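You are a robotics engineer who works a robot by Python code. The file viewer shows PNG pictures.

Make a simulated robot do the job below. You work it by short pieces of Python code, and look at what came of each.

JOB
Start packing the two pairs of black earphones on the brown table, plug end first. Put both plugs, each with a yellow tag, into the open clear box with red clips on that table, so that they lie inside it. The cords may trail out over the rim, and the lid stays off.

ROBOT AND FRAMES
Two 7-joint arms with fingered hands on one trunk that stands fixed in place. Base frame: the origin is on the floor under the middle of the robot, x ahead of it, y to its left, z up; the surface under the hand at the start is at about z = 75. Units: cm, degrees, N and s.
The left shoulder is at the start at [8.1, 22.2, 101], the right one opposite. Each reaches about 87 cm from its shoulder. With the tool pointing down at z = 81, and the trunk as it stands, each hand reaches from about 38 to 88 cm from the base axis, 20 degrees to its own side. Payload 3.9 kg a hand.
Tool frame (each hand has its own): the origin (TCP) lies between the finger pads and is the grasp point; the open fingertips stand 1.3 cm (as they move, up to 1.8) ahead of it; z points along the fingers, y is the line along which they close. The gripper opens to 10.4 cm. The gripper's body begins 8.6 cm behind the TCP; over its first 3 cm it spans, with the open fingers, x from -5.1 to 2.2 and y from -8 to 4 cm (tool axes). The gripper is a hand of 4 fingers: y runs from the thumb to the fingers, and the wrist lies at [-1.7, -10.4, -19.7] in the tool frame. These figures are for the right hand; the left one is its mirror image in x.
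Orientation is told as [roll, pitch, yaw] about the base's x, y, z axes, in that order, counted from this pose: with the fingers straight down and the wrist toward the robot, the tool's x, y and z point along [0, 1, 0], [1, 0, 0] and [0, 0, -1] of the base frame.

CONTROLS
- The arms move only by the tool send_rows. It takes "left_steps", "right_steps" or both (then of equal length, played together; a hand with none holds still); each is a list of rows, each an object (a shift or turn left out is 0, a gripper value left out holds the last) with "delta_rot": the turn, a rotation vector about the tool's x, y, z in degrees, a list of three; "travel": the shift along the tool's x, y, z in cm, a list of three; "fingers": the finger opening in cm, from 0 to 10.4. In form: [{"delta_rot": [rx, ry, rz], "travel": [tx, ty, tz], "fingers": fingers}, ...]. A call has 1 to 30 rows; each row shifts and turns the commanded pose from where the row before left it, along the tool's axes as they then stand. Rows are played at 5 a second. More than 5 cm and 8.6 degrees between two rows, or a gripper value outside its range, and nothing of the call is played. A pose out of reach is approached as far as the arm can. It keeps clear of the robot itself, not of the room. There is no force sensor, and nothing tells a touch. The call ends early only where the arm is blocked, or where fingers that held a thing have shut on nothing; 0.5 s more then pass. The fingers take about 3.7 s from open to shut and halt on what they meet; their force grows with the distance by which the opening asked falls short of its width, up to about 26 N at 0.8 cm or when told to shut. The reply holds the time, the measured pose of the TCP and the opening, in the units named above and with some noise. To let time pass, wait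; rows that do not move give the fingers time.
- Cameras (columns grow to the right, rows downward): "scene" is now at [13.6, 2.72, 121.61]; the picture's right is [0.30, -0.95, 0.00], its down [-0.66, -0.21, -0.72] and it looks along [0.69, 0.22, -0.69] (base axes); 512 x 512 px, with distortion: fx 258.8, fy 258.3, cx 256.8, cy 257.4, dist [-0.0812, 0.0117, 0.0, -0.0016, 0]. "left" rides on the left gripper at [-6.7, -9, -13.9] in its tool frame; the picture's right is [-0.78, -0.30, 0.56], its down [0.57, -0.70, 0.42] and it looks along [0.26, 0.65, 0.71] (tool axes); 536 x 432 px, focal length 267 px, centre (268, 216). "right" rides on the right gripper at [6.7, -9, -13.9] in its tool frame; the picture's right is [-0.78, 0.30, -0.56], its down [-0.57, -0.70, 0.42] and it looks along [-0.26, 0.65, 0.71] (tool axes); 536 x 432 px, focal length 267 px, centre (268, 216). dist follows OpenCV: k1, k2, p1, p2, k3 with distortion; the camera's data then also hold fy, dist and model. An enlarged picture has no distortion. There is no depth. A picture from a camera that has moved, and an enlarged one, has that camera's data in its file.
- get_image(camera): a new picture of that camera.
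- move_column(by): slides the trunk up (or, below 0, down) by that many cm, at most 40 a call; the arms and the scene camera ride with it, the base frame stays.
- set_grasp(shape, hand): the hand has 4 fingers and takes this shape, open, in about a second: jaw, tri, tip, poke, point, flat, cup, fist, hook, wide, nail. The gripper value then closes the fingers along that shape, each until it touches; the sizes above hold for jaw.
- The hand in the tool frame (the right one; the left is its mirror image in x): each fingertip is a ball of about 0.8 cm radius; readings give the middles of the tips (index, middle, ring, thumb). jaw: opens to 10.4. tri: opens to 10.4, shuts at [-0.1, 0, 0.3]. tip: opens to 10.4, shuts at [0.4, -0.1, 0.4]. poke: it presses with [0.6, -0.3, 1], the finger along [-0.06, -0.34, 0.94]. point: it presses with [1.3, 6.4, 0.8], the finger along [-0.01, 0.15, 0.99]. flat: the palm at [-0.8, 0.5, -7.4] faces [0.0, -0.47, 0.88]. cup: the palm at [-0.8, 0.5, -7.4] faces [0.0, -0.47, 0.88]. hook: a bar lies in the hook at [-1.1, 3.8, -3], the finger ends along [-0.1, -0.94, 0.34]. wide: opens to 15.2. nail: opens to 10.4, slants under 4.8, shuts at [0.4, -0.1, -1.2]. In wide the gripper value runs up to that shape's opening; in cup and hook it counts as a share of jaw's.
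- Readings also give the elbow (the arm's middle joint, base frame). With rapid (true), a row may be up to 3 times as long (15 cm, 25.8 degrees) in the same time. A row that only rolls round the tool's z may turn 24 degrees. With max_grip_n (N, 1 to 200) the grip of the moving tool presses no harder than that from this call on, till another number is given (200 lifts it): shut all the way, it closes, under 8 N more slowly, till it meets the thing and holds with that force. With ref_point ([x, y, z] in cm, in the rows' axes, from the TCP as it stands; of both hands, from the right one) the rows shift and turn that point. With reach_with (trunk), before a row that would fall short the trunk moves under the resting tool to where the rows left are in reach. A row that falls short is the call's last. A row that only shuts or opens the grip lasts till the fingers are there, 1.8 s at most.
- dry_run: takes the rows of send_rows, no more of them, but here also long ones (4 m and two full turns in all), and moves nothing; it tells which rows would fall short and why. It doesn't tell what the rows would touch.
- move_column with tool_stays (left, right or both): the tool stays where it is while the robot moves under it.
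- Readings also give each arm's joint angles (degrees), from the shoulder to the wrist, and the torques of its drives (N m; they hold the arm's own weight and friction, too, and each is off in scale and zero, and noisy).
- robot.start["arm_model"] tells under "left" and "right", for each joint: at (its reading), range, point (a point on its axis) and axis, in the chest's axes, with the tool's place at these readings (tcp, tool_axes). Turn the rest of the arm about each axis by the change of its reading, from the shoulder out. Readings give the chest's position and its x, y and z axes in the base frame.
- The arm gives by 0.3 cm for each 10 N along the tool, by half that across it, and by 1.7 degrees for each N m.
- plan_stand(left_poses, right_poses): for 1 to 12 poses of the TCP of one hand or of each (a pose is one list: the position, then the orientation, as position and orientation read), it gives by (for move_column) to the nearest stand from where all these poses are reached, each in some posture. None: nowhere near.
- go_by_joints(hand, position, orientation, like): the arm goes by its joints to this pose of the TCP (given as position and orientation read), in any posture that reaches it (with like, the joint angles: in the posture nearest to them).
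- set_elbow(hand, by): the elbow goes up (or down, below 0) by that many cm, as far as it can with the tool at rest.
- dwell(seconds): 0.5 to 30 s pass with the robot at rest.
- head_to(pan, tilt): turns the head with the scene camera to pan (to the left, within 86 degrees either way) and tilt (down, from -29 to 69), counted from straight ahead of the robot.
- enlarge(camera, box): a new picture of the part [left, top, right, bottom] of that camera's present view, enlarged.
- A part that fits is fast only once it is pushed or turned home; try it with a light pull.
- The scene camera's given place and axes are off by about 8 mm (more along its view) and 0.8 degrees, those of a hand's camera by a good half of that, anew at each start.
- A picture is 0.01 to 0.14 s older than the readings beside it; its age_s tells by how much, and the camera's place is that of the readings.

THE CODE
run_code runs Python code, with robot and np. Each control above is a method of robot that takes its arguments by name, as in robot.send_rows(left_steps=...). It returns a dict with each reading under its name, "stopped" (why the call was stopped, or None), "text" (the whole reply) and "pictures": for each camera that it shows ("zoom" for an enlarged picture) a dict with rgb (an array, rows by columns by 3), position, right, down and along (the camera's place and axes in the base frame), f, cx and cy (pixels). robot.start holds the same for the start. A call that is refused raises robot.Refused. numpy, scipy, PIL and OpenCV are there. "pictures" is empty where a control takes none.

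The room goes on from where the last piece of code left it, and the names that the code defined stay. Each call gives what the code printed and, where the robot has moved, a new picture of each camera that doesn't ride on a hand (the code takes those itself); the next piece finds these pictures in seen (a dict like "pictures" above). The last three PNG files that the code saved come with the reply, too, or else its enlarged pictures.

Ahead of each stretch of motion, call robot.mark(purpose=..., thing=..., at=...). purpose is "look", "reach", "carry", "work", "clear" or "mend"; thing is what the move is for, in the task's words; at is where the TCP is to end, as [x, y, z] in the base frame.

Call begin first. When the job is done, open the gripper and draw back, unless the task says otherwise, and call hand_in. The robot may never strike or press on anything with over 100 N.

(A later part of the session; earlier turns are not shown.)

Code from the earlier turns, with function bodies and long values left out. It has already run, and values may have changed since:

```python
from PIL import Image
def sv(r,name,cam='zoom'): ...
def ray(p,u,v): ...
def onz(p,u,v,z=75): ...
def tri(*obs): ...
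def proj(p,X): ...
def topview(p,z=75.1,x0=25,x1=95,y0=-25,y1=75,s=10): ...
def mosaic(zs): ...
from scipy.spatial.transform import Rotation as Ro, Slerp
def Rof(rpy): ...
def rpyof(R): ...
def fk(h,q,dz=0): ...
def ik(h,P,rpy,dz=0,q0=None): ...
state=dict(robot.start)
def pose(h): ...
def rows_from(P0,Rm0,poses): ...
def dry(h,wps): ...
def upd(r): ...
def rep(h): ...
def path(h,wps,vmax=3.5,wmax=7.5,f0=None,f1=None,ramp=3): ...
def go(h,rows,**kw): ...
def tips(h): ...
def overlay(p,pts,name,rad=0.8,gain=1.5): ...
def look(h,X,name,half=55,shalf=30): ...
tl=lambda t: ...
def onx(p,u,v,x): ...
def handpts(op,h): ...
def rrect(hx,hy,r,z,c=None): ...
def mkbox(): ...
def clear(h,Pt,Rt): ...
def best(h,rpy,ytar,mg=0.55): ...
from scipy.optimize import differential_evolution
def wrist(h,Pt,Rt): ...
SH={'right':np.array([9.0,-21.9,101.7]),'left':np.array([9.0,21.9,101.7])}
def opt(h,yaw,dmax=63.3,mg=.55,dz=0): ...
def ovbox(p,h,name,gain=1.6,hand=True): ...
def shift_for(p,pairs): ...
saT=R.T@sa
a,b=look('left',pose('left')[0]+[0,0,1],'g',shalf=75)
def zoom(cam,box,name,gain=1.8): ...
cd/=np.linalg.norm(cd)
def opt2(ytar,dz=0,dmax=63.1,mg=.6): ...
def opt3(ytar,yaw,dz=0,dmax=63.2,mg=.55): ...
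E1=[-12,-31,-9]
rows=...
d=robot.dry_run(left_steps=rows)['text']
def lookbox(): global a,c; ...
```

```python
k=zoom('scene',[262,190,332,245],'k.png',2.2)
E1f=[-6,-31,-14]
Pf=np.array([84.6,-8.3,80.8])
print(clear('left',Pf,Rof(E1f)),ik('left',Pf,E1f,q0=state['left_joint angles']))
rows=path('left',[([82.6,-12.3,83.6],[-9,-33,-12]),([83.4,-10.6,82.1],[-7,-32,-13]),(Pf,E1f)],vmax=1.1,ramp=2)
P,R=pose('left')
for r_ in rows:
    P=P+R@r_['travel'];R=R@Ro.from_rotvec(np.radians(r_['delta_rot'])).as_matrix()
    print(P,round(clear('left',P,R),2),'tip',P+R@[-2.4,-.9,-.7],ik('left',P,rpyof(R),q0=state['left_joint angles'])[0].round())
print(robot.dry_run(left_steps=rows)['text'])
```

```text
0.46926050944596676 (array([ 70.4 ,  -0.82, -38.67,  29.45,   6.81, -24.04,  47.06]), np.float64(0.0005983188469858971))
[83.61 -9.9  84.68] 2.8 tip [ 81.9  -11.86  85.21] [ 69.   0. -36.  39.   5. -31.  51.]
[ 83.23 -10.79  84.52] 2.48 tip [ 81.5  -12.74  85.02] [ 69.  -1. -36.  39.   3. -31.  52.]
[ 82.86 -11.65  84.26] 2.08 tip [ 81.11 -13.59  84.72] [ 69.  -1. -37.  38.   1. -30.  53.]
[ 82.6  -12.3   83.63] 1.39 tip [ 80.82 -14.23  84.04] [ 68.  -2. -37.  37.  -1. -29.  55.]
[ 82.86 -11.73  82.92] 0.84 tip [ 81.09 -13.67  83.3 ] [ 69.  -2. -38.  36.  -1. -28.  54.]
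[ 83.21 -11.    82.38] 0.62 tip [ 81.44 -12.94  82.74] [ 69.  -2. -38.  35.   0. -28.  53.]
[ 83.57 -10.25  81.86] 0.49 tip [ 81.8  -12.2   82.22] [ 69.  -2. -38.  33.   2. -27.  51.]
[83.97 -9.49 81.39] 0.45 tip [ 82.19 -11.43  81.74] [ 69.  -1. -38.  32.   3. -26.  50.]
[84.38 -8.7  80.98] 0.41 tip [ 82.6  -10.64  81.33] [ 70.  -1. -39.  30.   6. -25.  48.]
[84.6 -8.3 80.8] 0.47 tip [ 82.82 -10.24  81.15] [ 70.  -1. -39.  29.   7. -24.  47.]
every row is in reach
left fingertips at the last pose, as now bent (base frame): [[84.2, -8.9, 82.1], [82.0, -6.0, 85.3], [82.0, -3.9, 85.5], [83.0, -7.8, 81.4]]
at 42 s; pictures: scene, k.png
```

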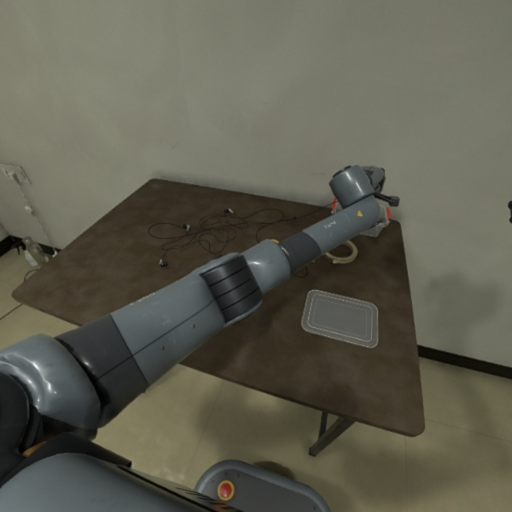

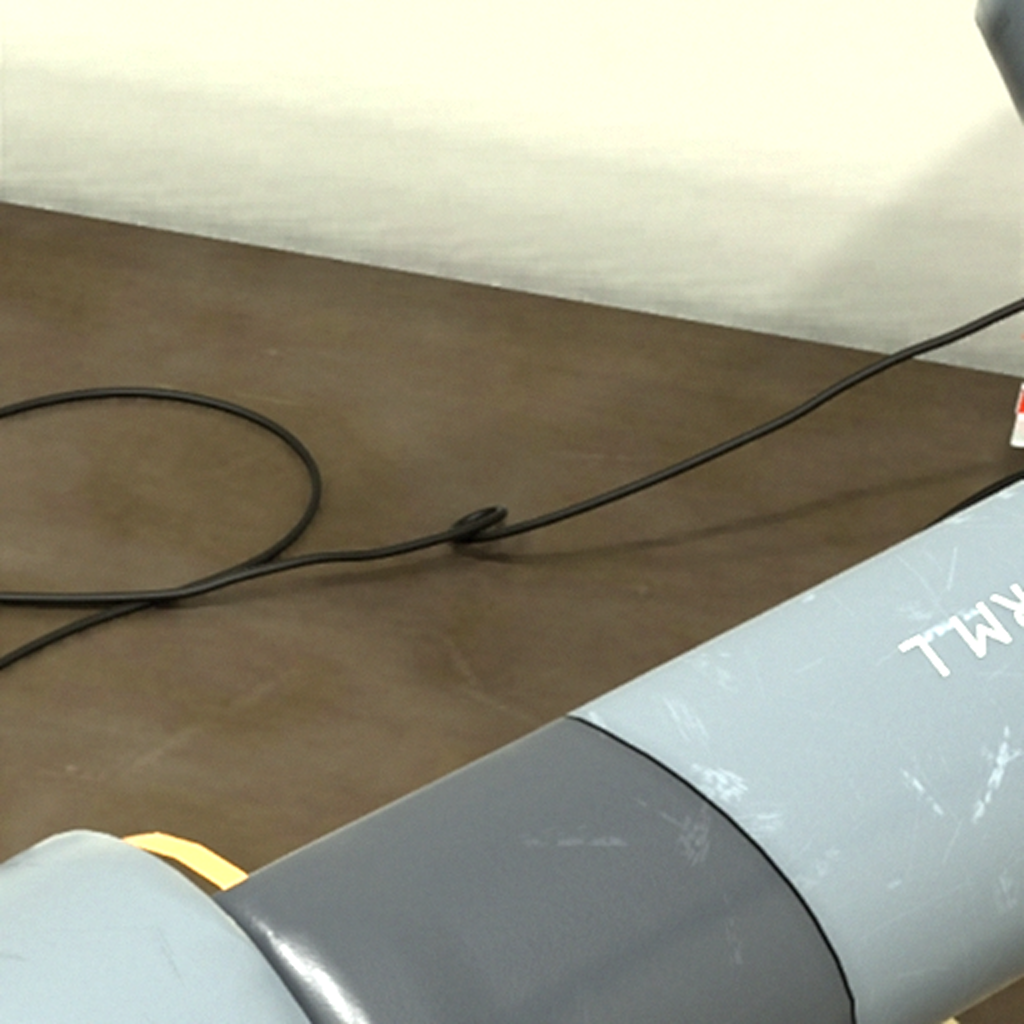

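```python
Pf=np.array([84.7,-8.6,80.95])
rows=path('left',[([82.0,-16.3,85.2],[-5,-36,-17]),([83.2,-11.6,83.3],[-6,-33,-15]),(Pf,E1f)],vmax=1.5,ramp=2)
P,R=pose('left');cl=[]
for r_ in rows:
    P=P+R@r_['travel'];R=R@Ro.from_rotvec(np.radians(r_['delta_rot'])).as_matrix();cl.append(round(float(clear('left',P,R)),2))
d=robot.dry_run(left_steps=rows)['text'];print(cl,d)
if d.startswith('every') and min(cl)>0.55:
    robot.mark(purpose='carry',thing='earphone plug with yellow tag (QC 0417)',at=Pf.tolist())
    go('left',rows);lookbox();zoom('scene',[240,180,350,260],'k.png',2.0)
```

```text
[2.9, 2.84, 2.78, 2.38, 2.26, 1.98, 1.97, 1.61, 1.26, 1.02, 0.74, 0.64] every row is in reach
left fingertips at the last pose, as now bent (base frame): [[84.3, -9.2, 82.2], [82.1, -6.3, 85.4], [82.1, -4.2, 85.7], [83.1, -8.1, 81.5]]
t 45.0 stopped None
  position [84.82, -8.62, 80.74]
  orientation [-6.0, -31.2, -13.9]
  opening 0.08
  fingertips [[-0.73, 0.57, -1.16], [1.1, -0.27, -5.65], [2.98, -0.58, -6.29], [0.09, -1.09, -1.39]]
  joint angles [73.2, 1.3, -51.5, 27.4, 12.6, -21.7, 55.5]
  joint torques [23.09, 2.5, 3.27, 5.08, -0.64, 0.77, 0.23]
  elbow [35.61, 14.08, 93.17]
at 45 s; pictures: scene, o1.png, o2.png, k.png
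```

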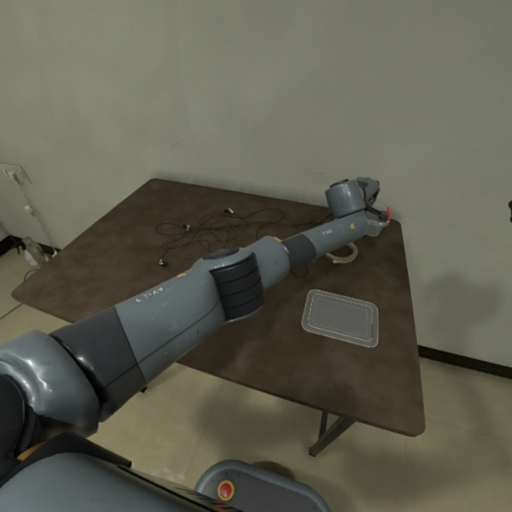

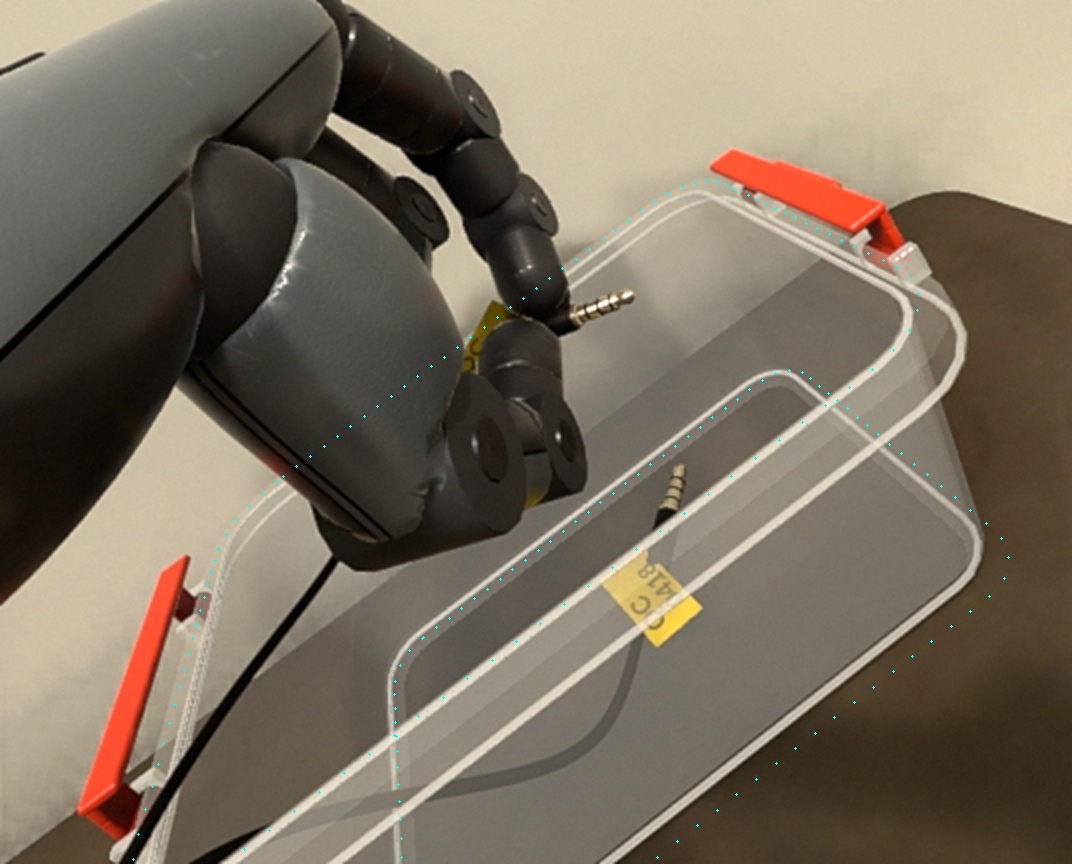

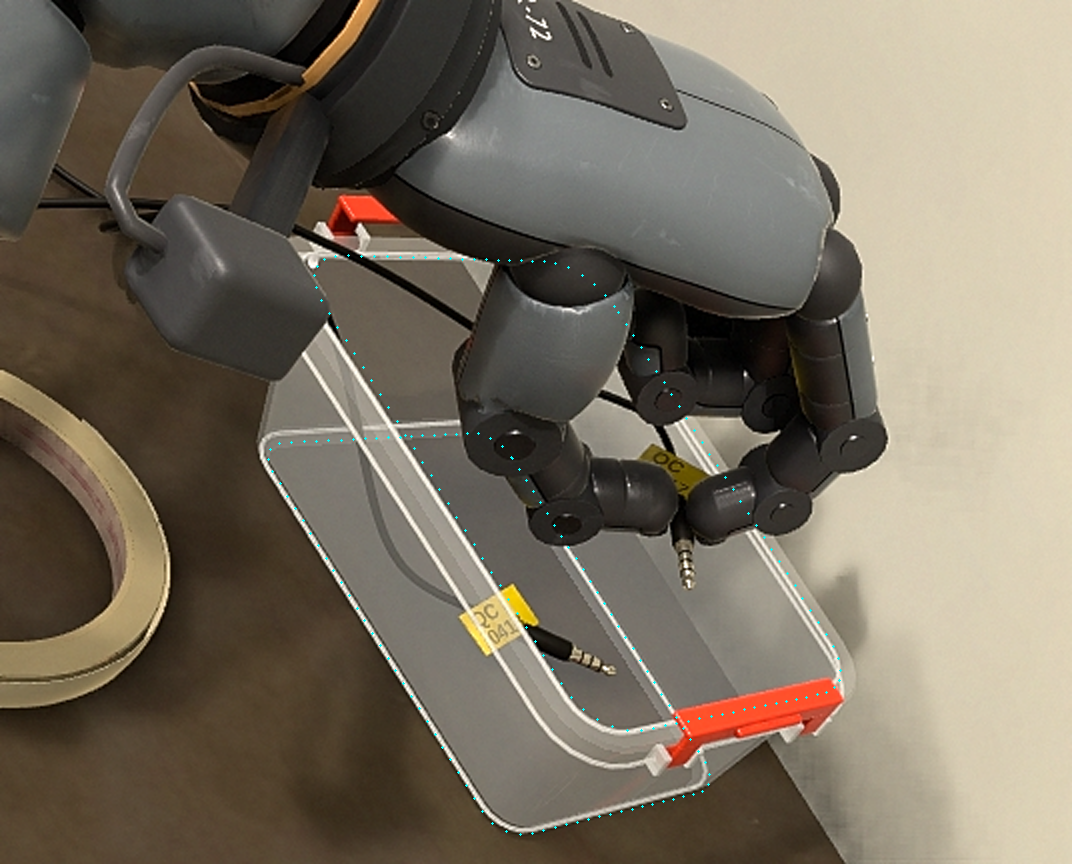

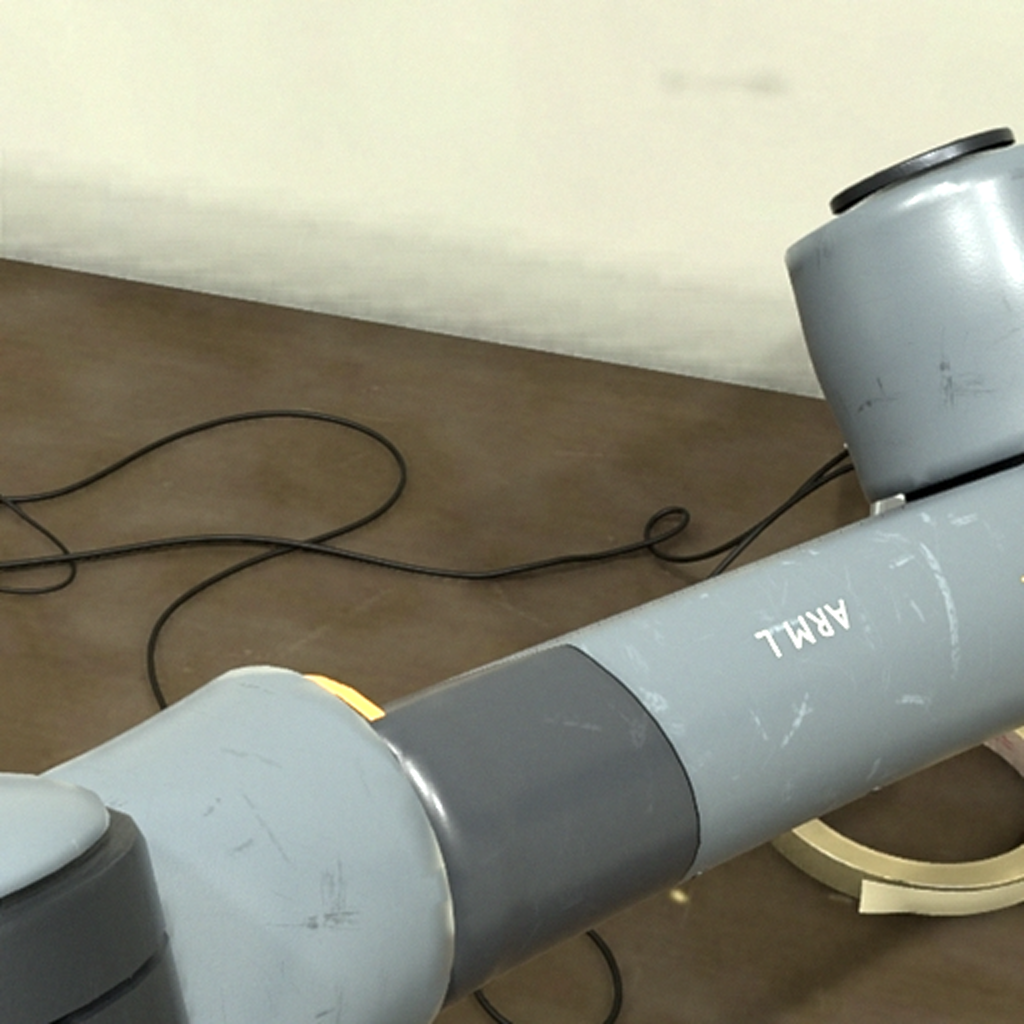

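```python
robot.mark(purpose='clear',thing='earphone plug with yellow tag (QC 0417)',at=[56,26,100])
go('left',[{'fingers':1.7}]);lookbox()
```

```text
t 46.5 stopped None
  position [84.82, -8.64, 80.79]
  orientation [-6.1, -31.2, -13.9]
  opening 1.72
  fingertips [[-0.95, 1.45, -1.23], [1.14, -0.38, -4.64], [3.03, -0.69, -5.48], [-0.03, -1.78, -1.28]]
  joint angles [73.2, 1.3, -51.4, 27.5, 12.5, -21.8, 55.6]
  joint torques [22.61, 2.33, 3.15, 4.86, -0.59, 0.8, 0.11]
  elbow [35.61, 14.08, 93.17]
at 47 s; pictures: scene, o1.png, o2.png
```

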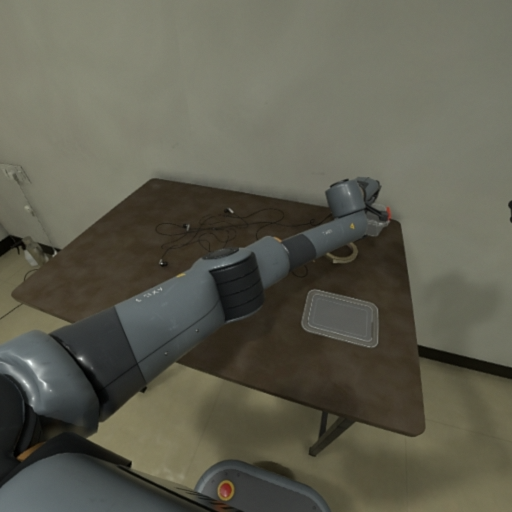

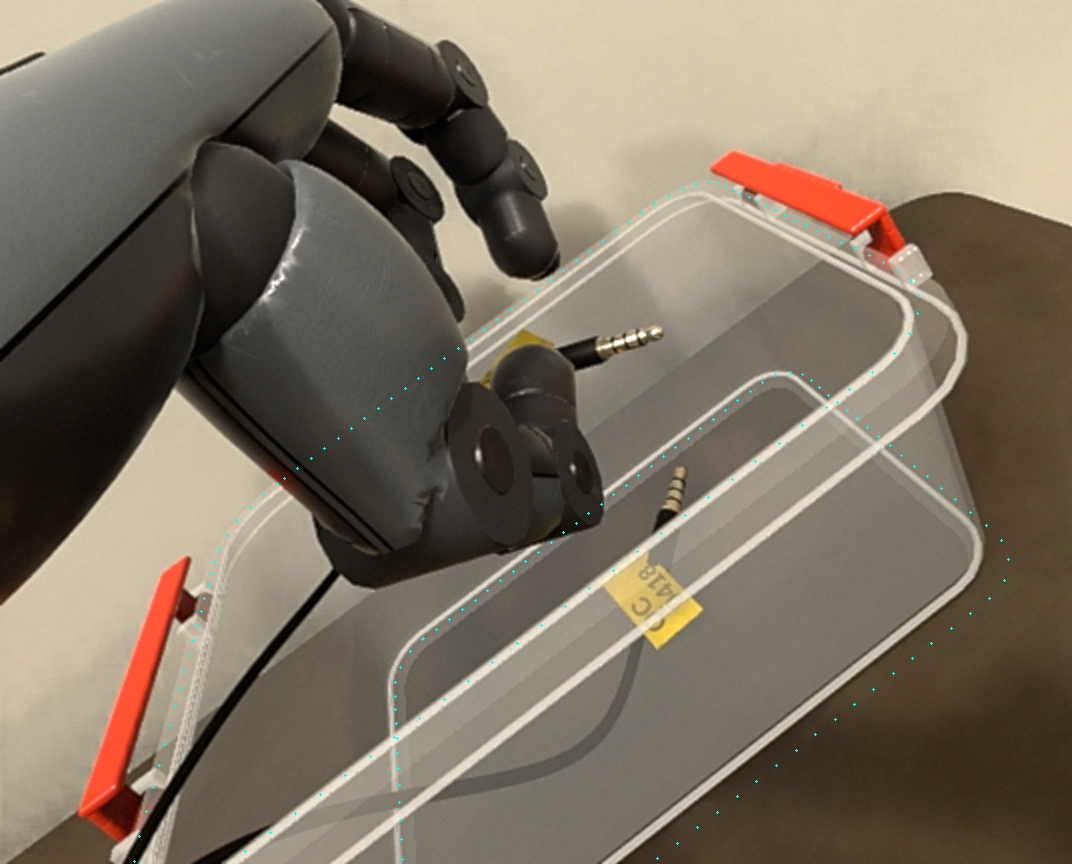

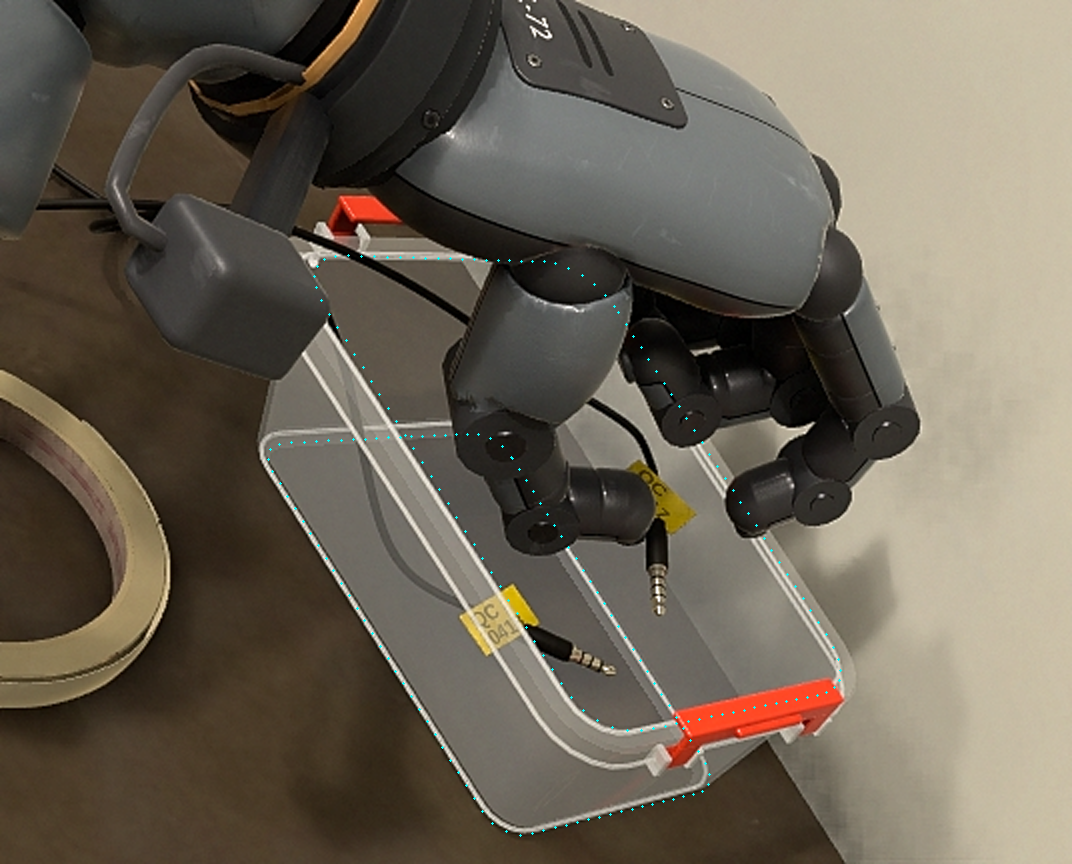

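```python
lookbox()
p=robot.get_image(camera='right')['pictures']['right'];u,v=proj(p,[83.5,-8.6,80.8])
c2=zoom('right',[u-25,v-22,u+25,v+22],'k.png',2.2)
```

```text
at 50 s; pictures: o1.png, o2.png, k.png
```

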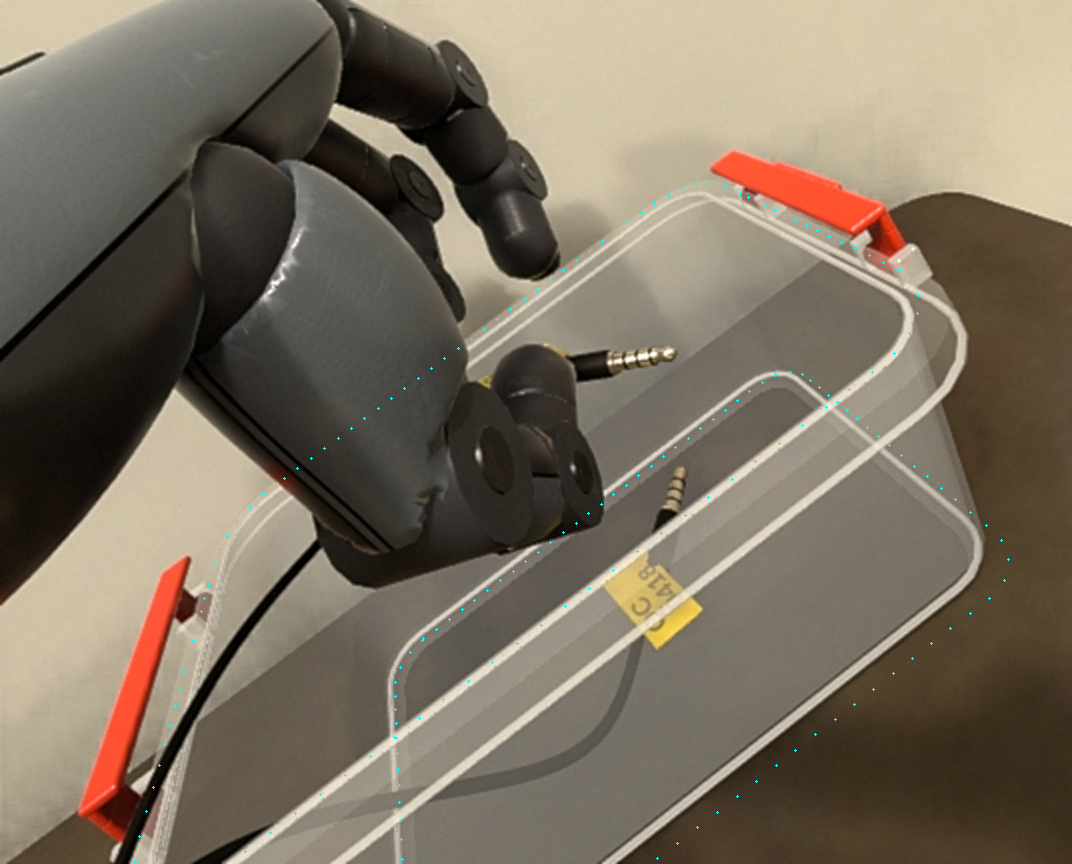

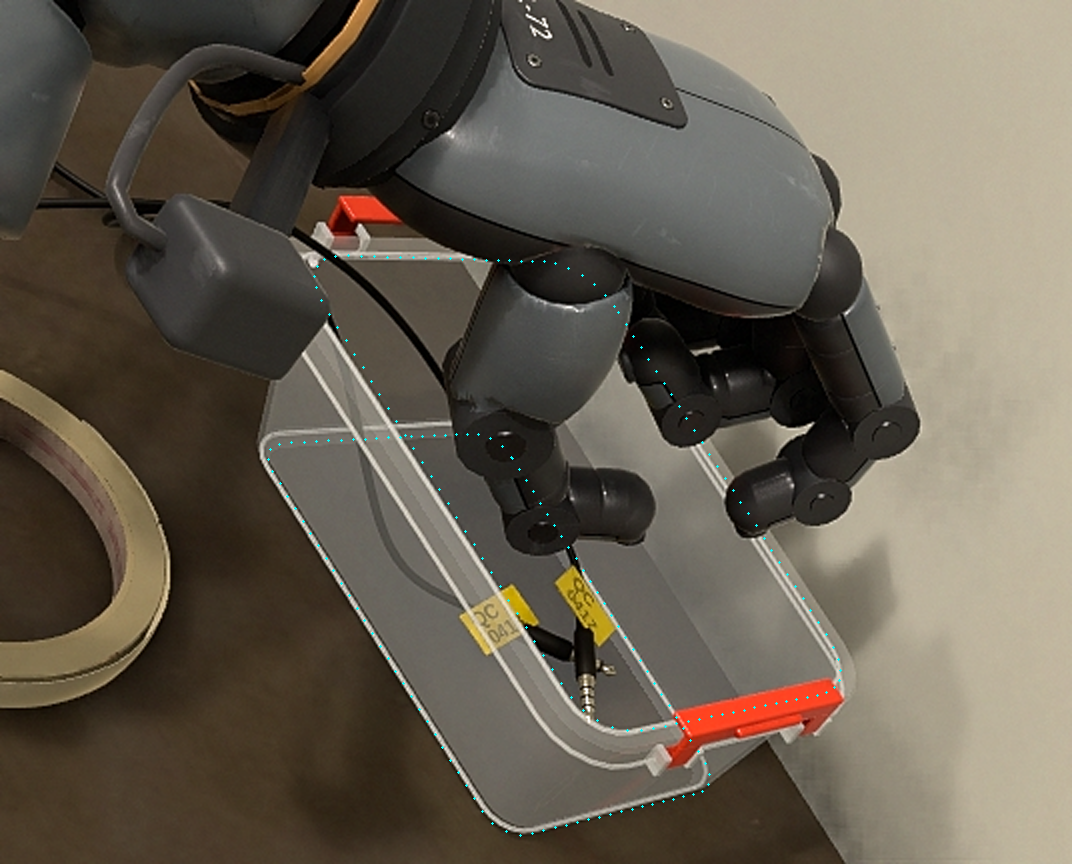

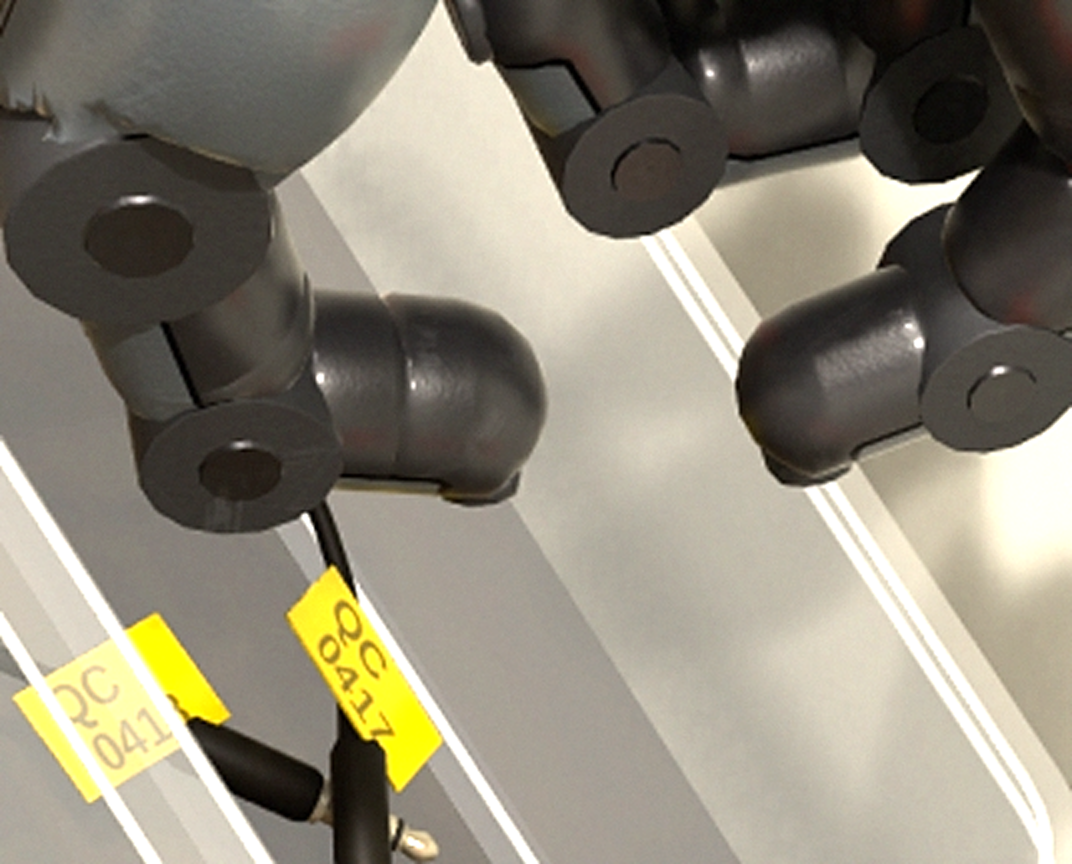

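```python
rows=path('left',[([83.5,-8,86],E1f),([76,-1,93],[-4,-22,-14]),([56,22,99],[0,0,-20])],vmax=3)
n=len(rows)
for i,r_ in enumerate(rows):
    if i>=5:r_['fingers']=min(10.4,1.7+8.7*(i-4)/(n-7))
d=robot.dry_run(left_steps=rows)['text'];print(n,d)
assert d.startswith('every')
rr=[{'fingers':min(10.4,1.5+8.9*(i+1)/(n-2))} for i in range(n)]
r=upd(robot.send_rows(left_steps=rows,right_steps=rr));rep('left');print(state['right_opening'])
def final():
    global fs,fl,fr
    fs=zoom('scene',[315,180,405,270],'fs.png',1.5)
    p=robot.get_image(camera='right')['pictures']['right'];u,v=proj(p,[82.6,-6,78]);fr=zoom('right',[u-50,v-42,u+50,v+42],'fr.png',1.5)
    p=robot.get_image(camera='left')['pictures']['left'];u,v=proj(p,[82.6,-6,78]);fl=zoom('left',[max(0,u-60),max(0,v-50),min(536,u+60),v+50],'fl.png',1.5)
final()
```

```text
19 every row is in reach
left fingertips at the last pose, as now bent (base frame): [[57.1, 20.7, 100.4], [56.0, 23.2, 103.8], [56.3, 25.1, 104.6], [54.2, 22.6, 100.5]]
t 54.5 stopped None
  position [55.78, 22.12, 99.24]
  orientation [0.0, 0.2, -19.8]
  opening 9.2
  fingertips [[-1.14, 5.78, 0.29], [1.14, -0.38, -4.64], [3.03, -0.69, -5.48], [-0.04, -6.07, 0.11]]
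  joint angles [48.7, 61.8, -11.8, 118.8, 72.0, -97.3, 30.4]
  joint torques [15.59, 5.45, 6.58, 0.94, -0.56, 0.59, 0.13]
  elbow [26.32, 44.77, 95.85]
10.15
at 55 s; pictures: scene, fs.png, fr.png, fl.png
```

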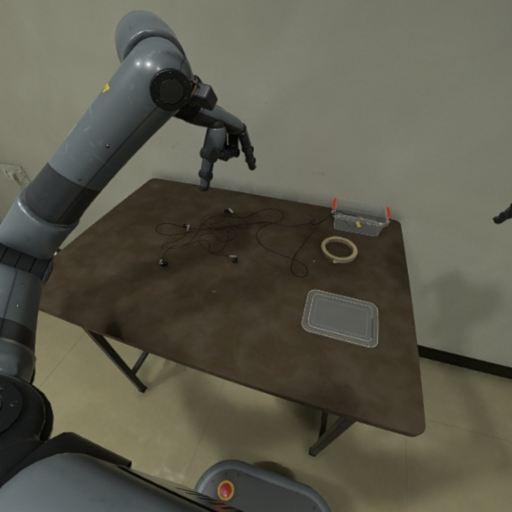

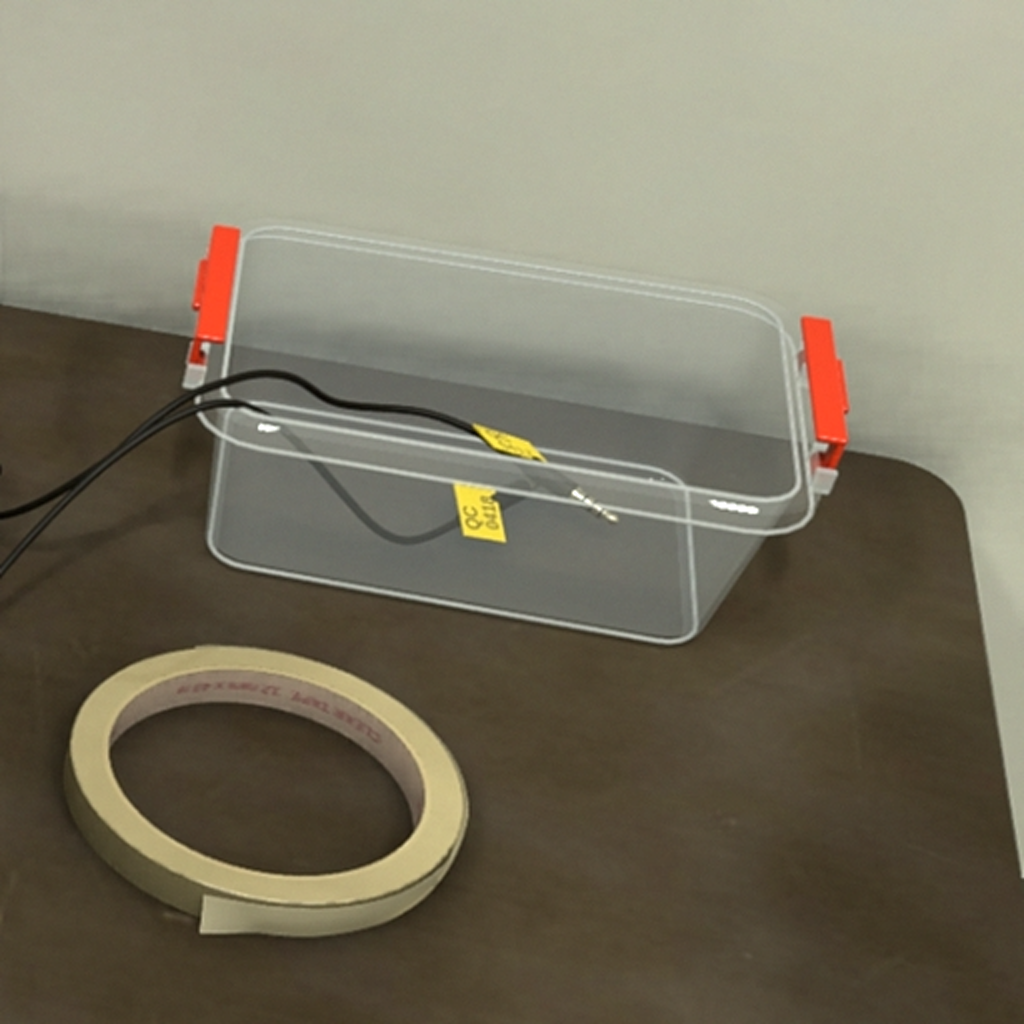

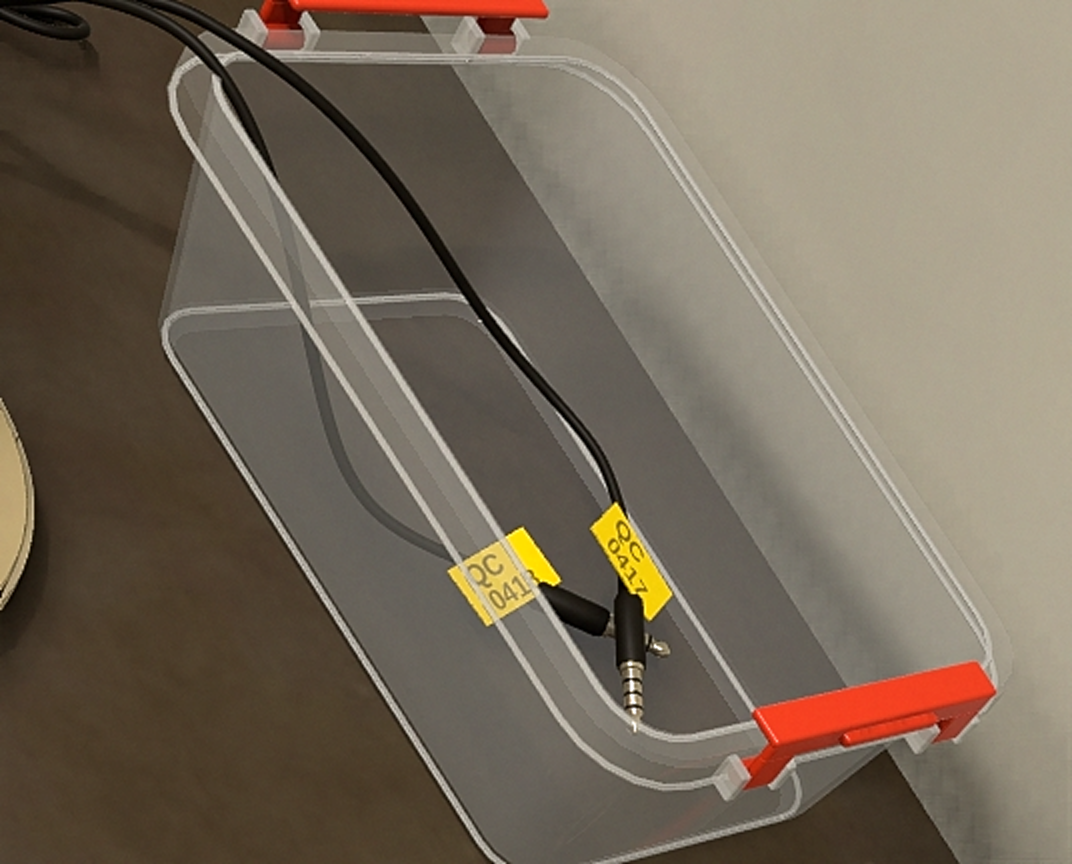

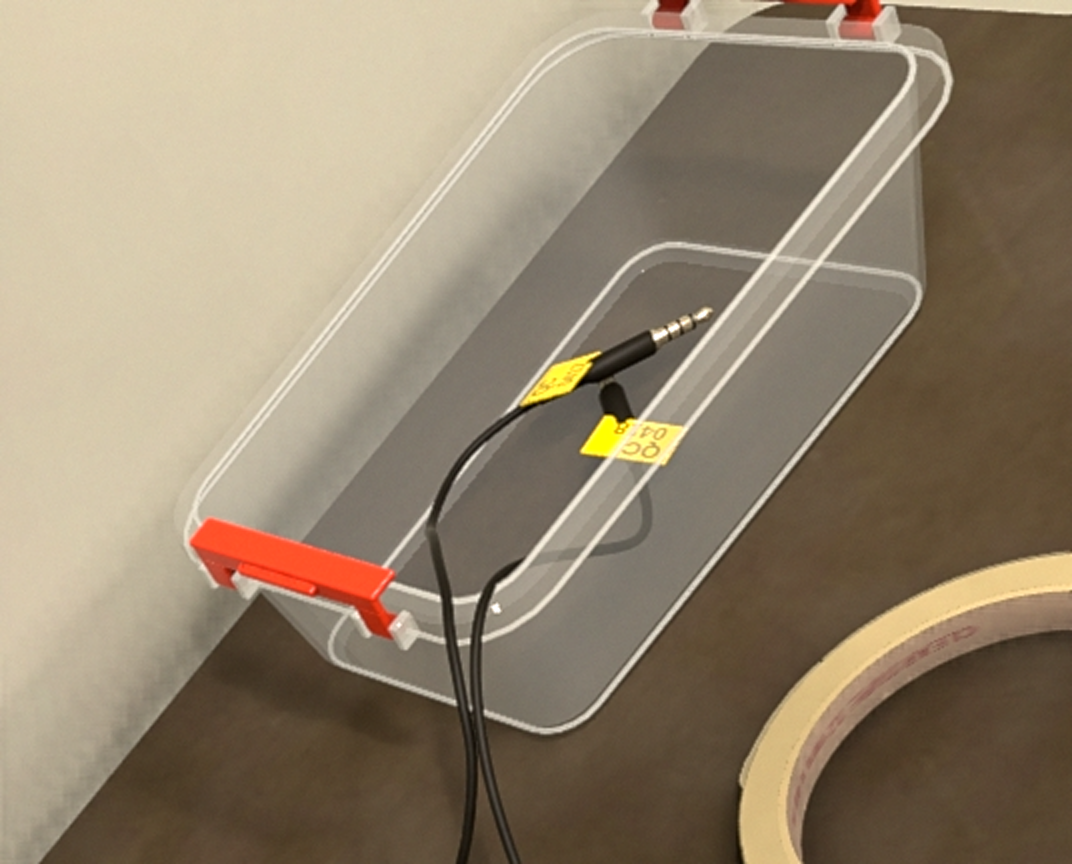

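```python
print('0417 tip',tri((fs,309,261),(fr,317.5,365)),'neck',tri((fs,287,246),(fr,315.5,331)),'tag',tri((fs,255,222),(fr,314,282)))
print('0418 tag',tri((fs,252,271),(fr,244,312)))
print('with left',tri((fs,309,261),(fr,317.5,365),(fl,356,156)),tri((fs,287,246),(fr,315.5,331),(fl,327,169)))
old=fr
upd(robot.dwell(seconds=5))
final()
zs=[robot.enlarge(camera='scene',box=[a_,b_,a_+110,b_+110])['pictures']['zoom'] for a_ in (60,150,240,320) for b_ in (180,275)]
Image.fromarray(mosaic(zs)).save('top1.png')
```

```text
0417 tip (array([ 82.47, -11.18,  76.13]), [0.02, 0.02]) neck (array([83.05, -9.94, 76.45]), [0.03, 0.03]) tag (array([84.01, -8.11, 76.92]), [0.1, 0.1])
0418 tag (array([80.97, -8.3 , 75.85]), [0.04, 0.04])
with left (array([ 82.59, -11.17,  76.11]), [0.04, 0.09, 0.12]) (array([83.12, -9.95, 76.47]), [0.03, 0.1, 0.13])
at 64 s; pictures: scene, fr.png, fl.png, top1.png
```

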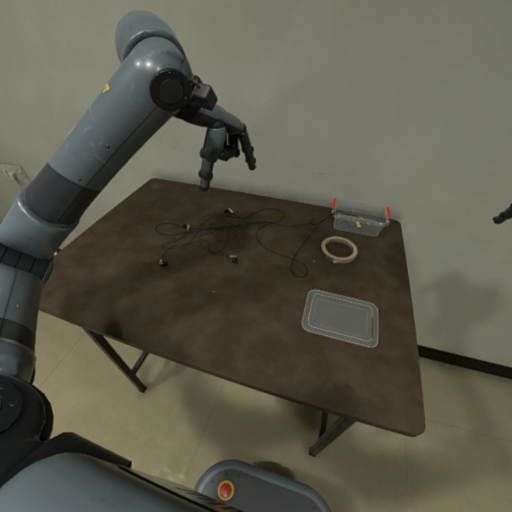

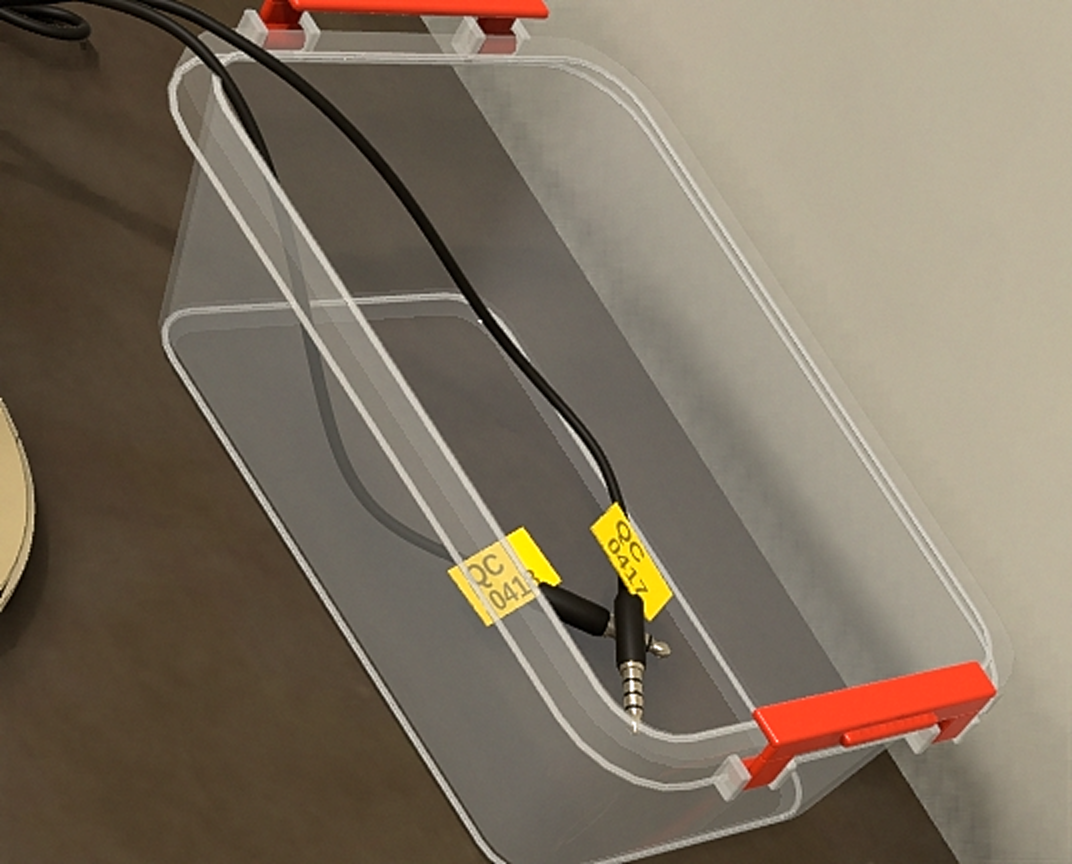

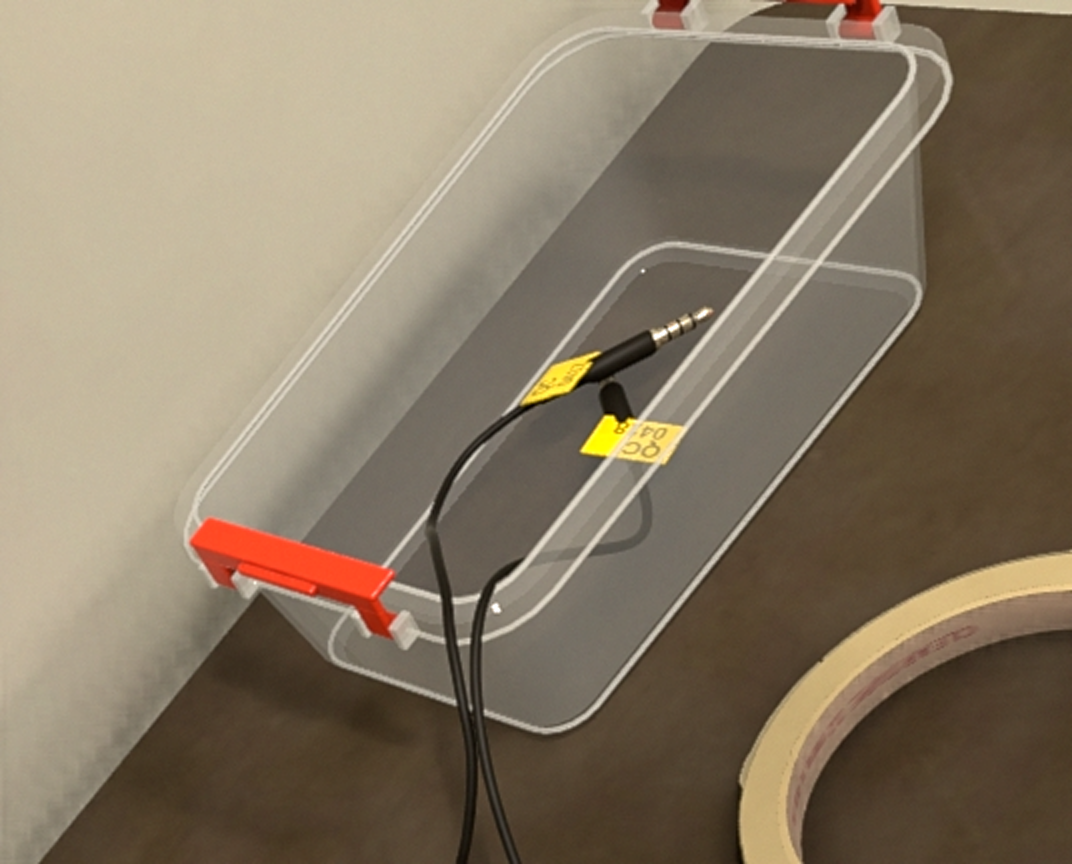

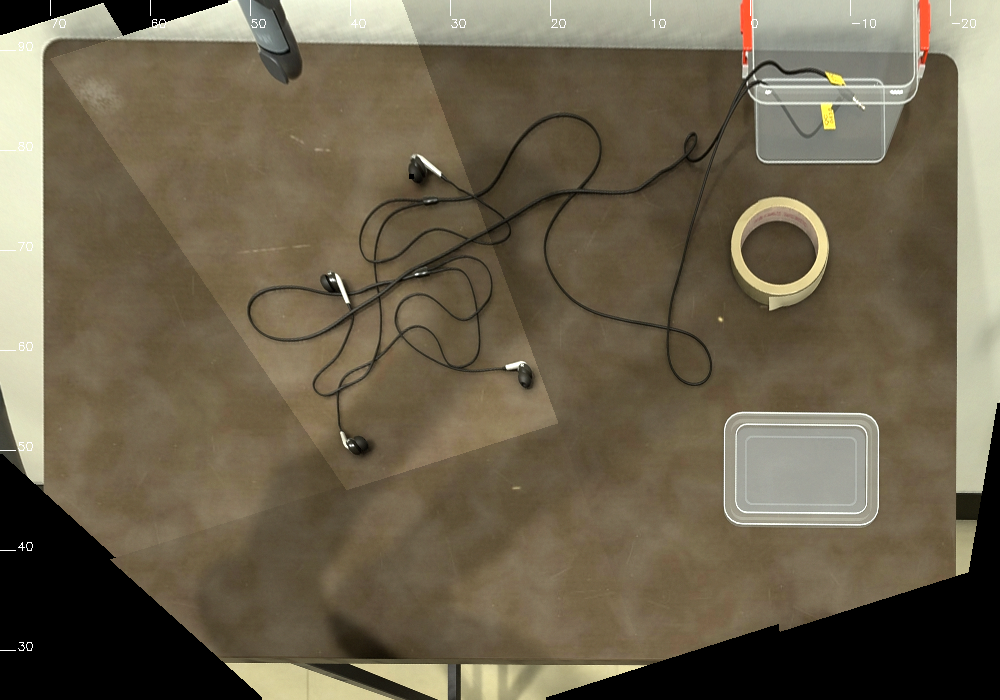

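```python
X=[82.8,-9.2,76]
def zc(cam,half,name):
    p=robot.get_image(camera=cam)['pictures'][cam];u,v=proj(p,X);return zoom(cam,[u-half,v-half,u+half,v+half],name,1.7)
qs=zc('scene',18,'qs.png');qr=zc('right',22,'qr.png');ql=zc('left',22,'ql.png')
```

```text
at 67 s; pictures: qs.png, qr.png, ql.png
```

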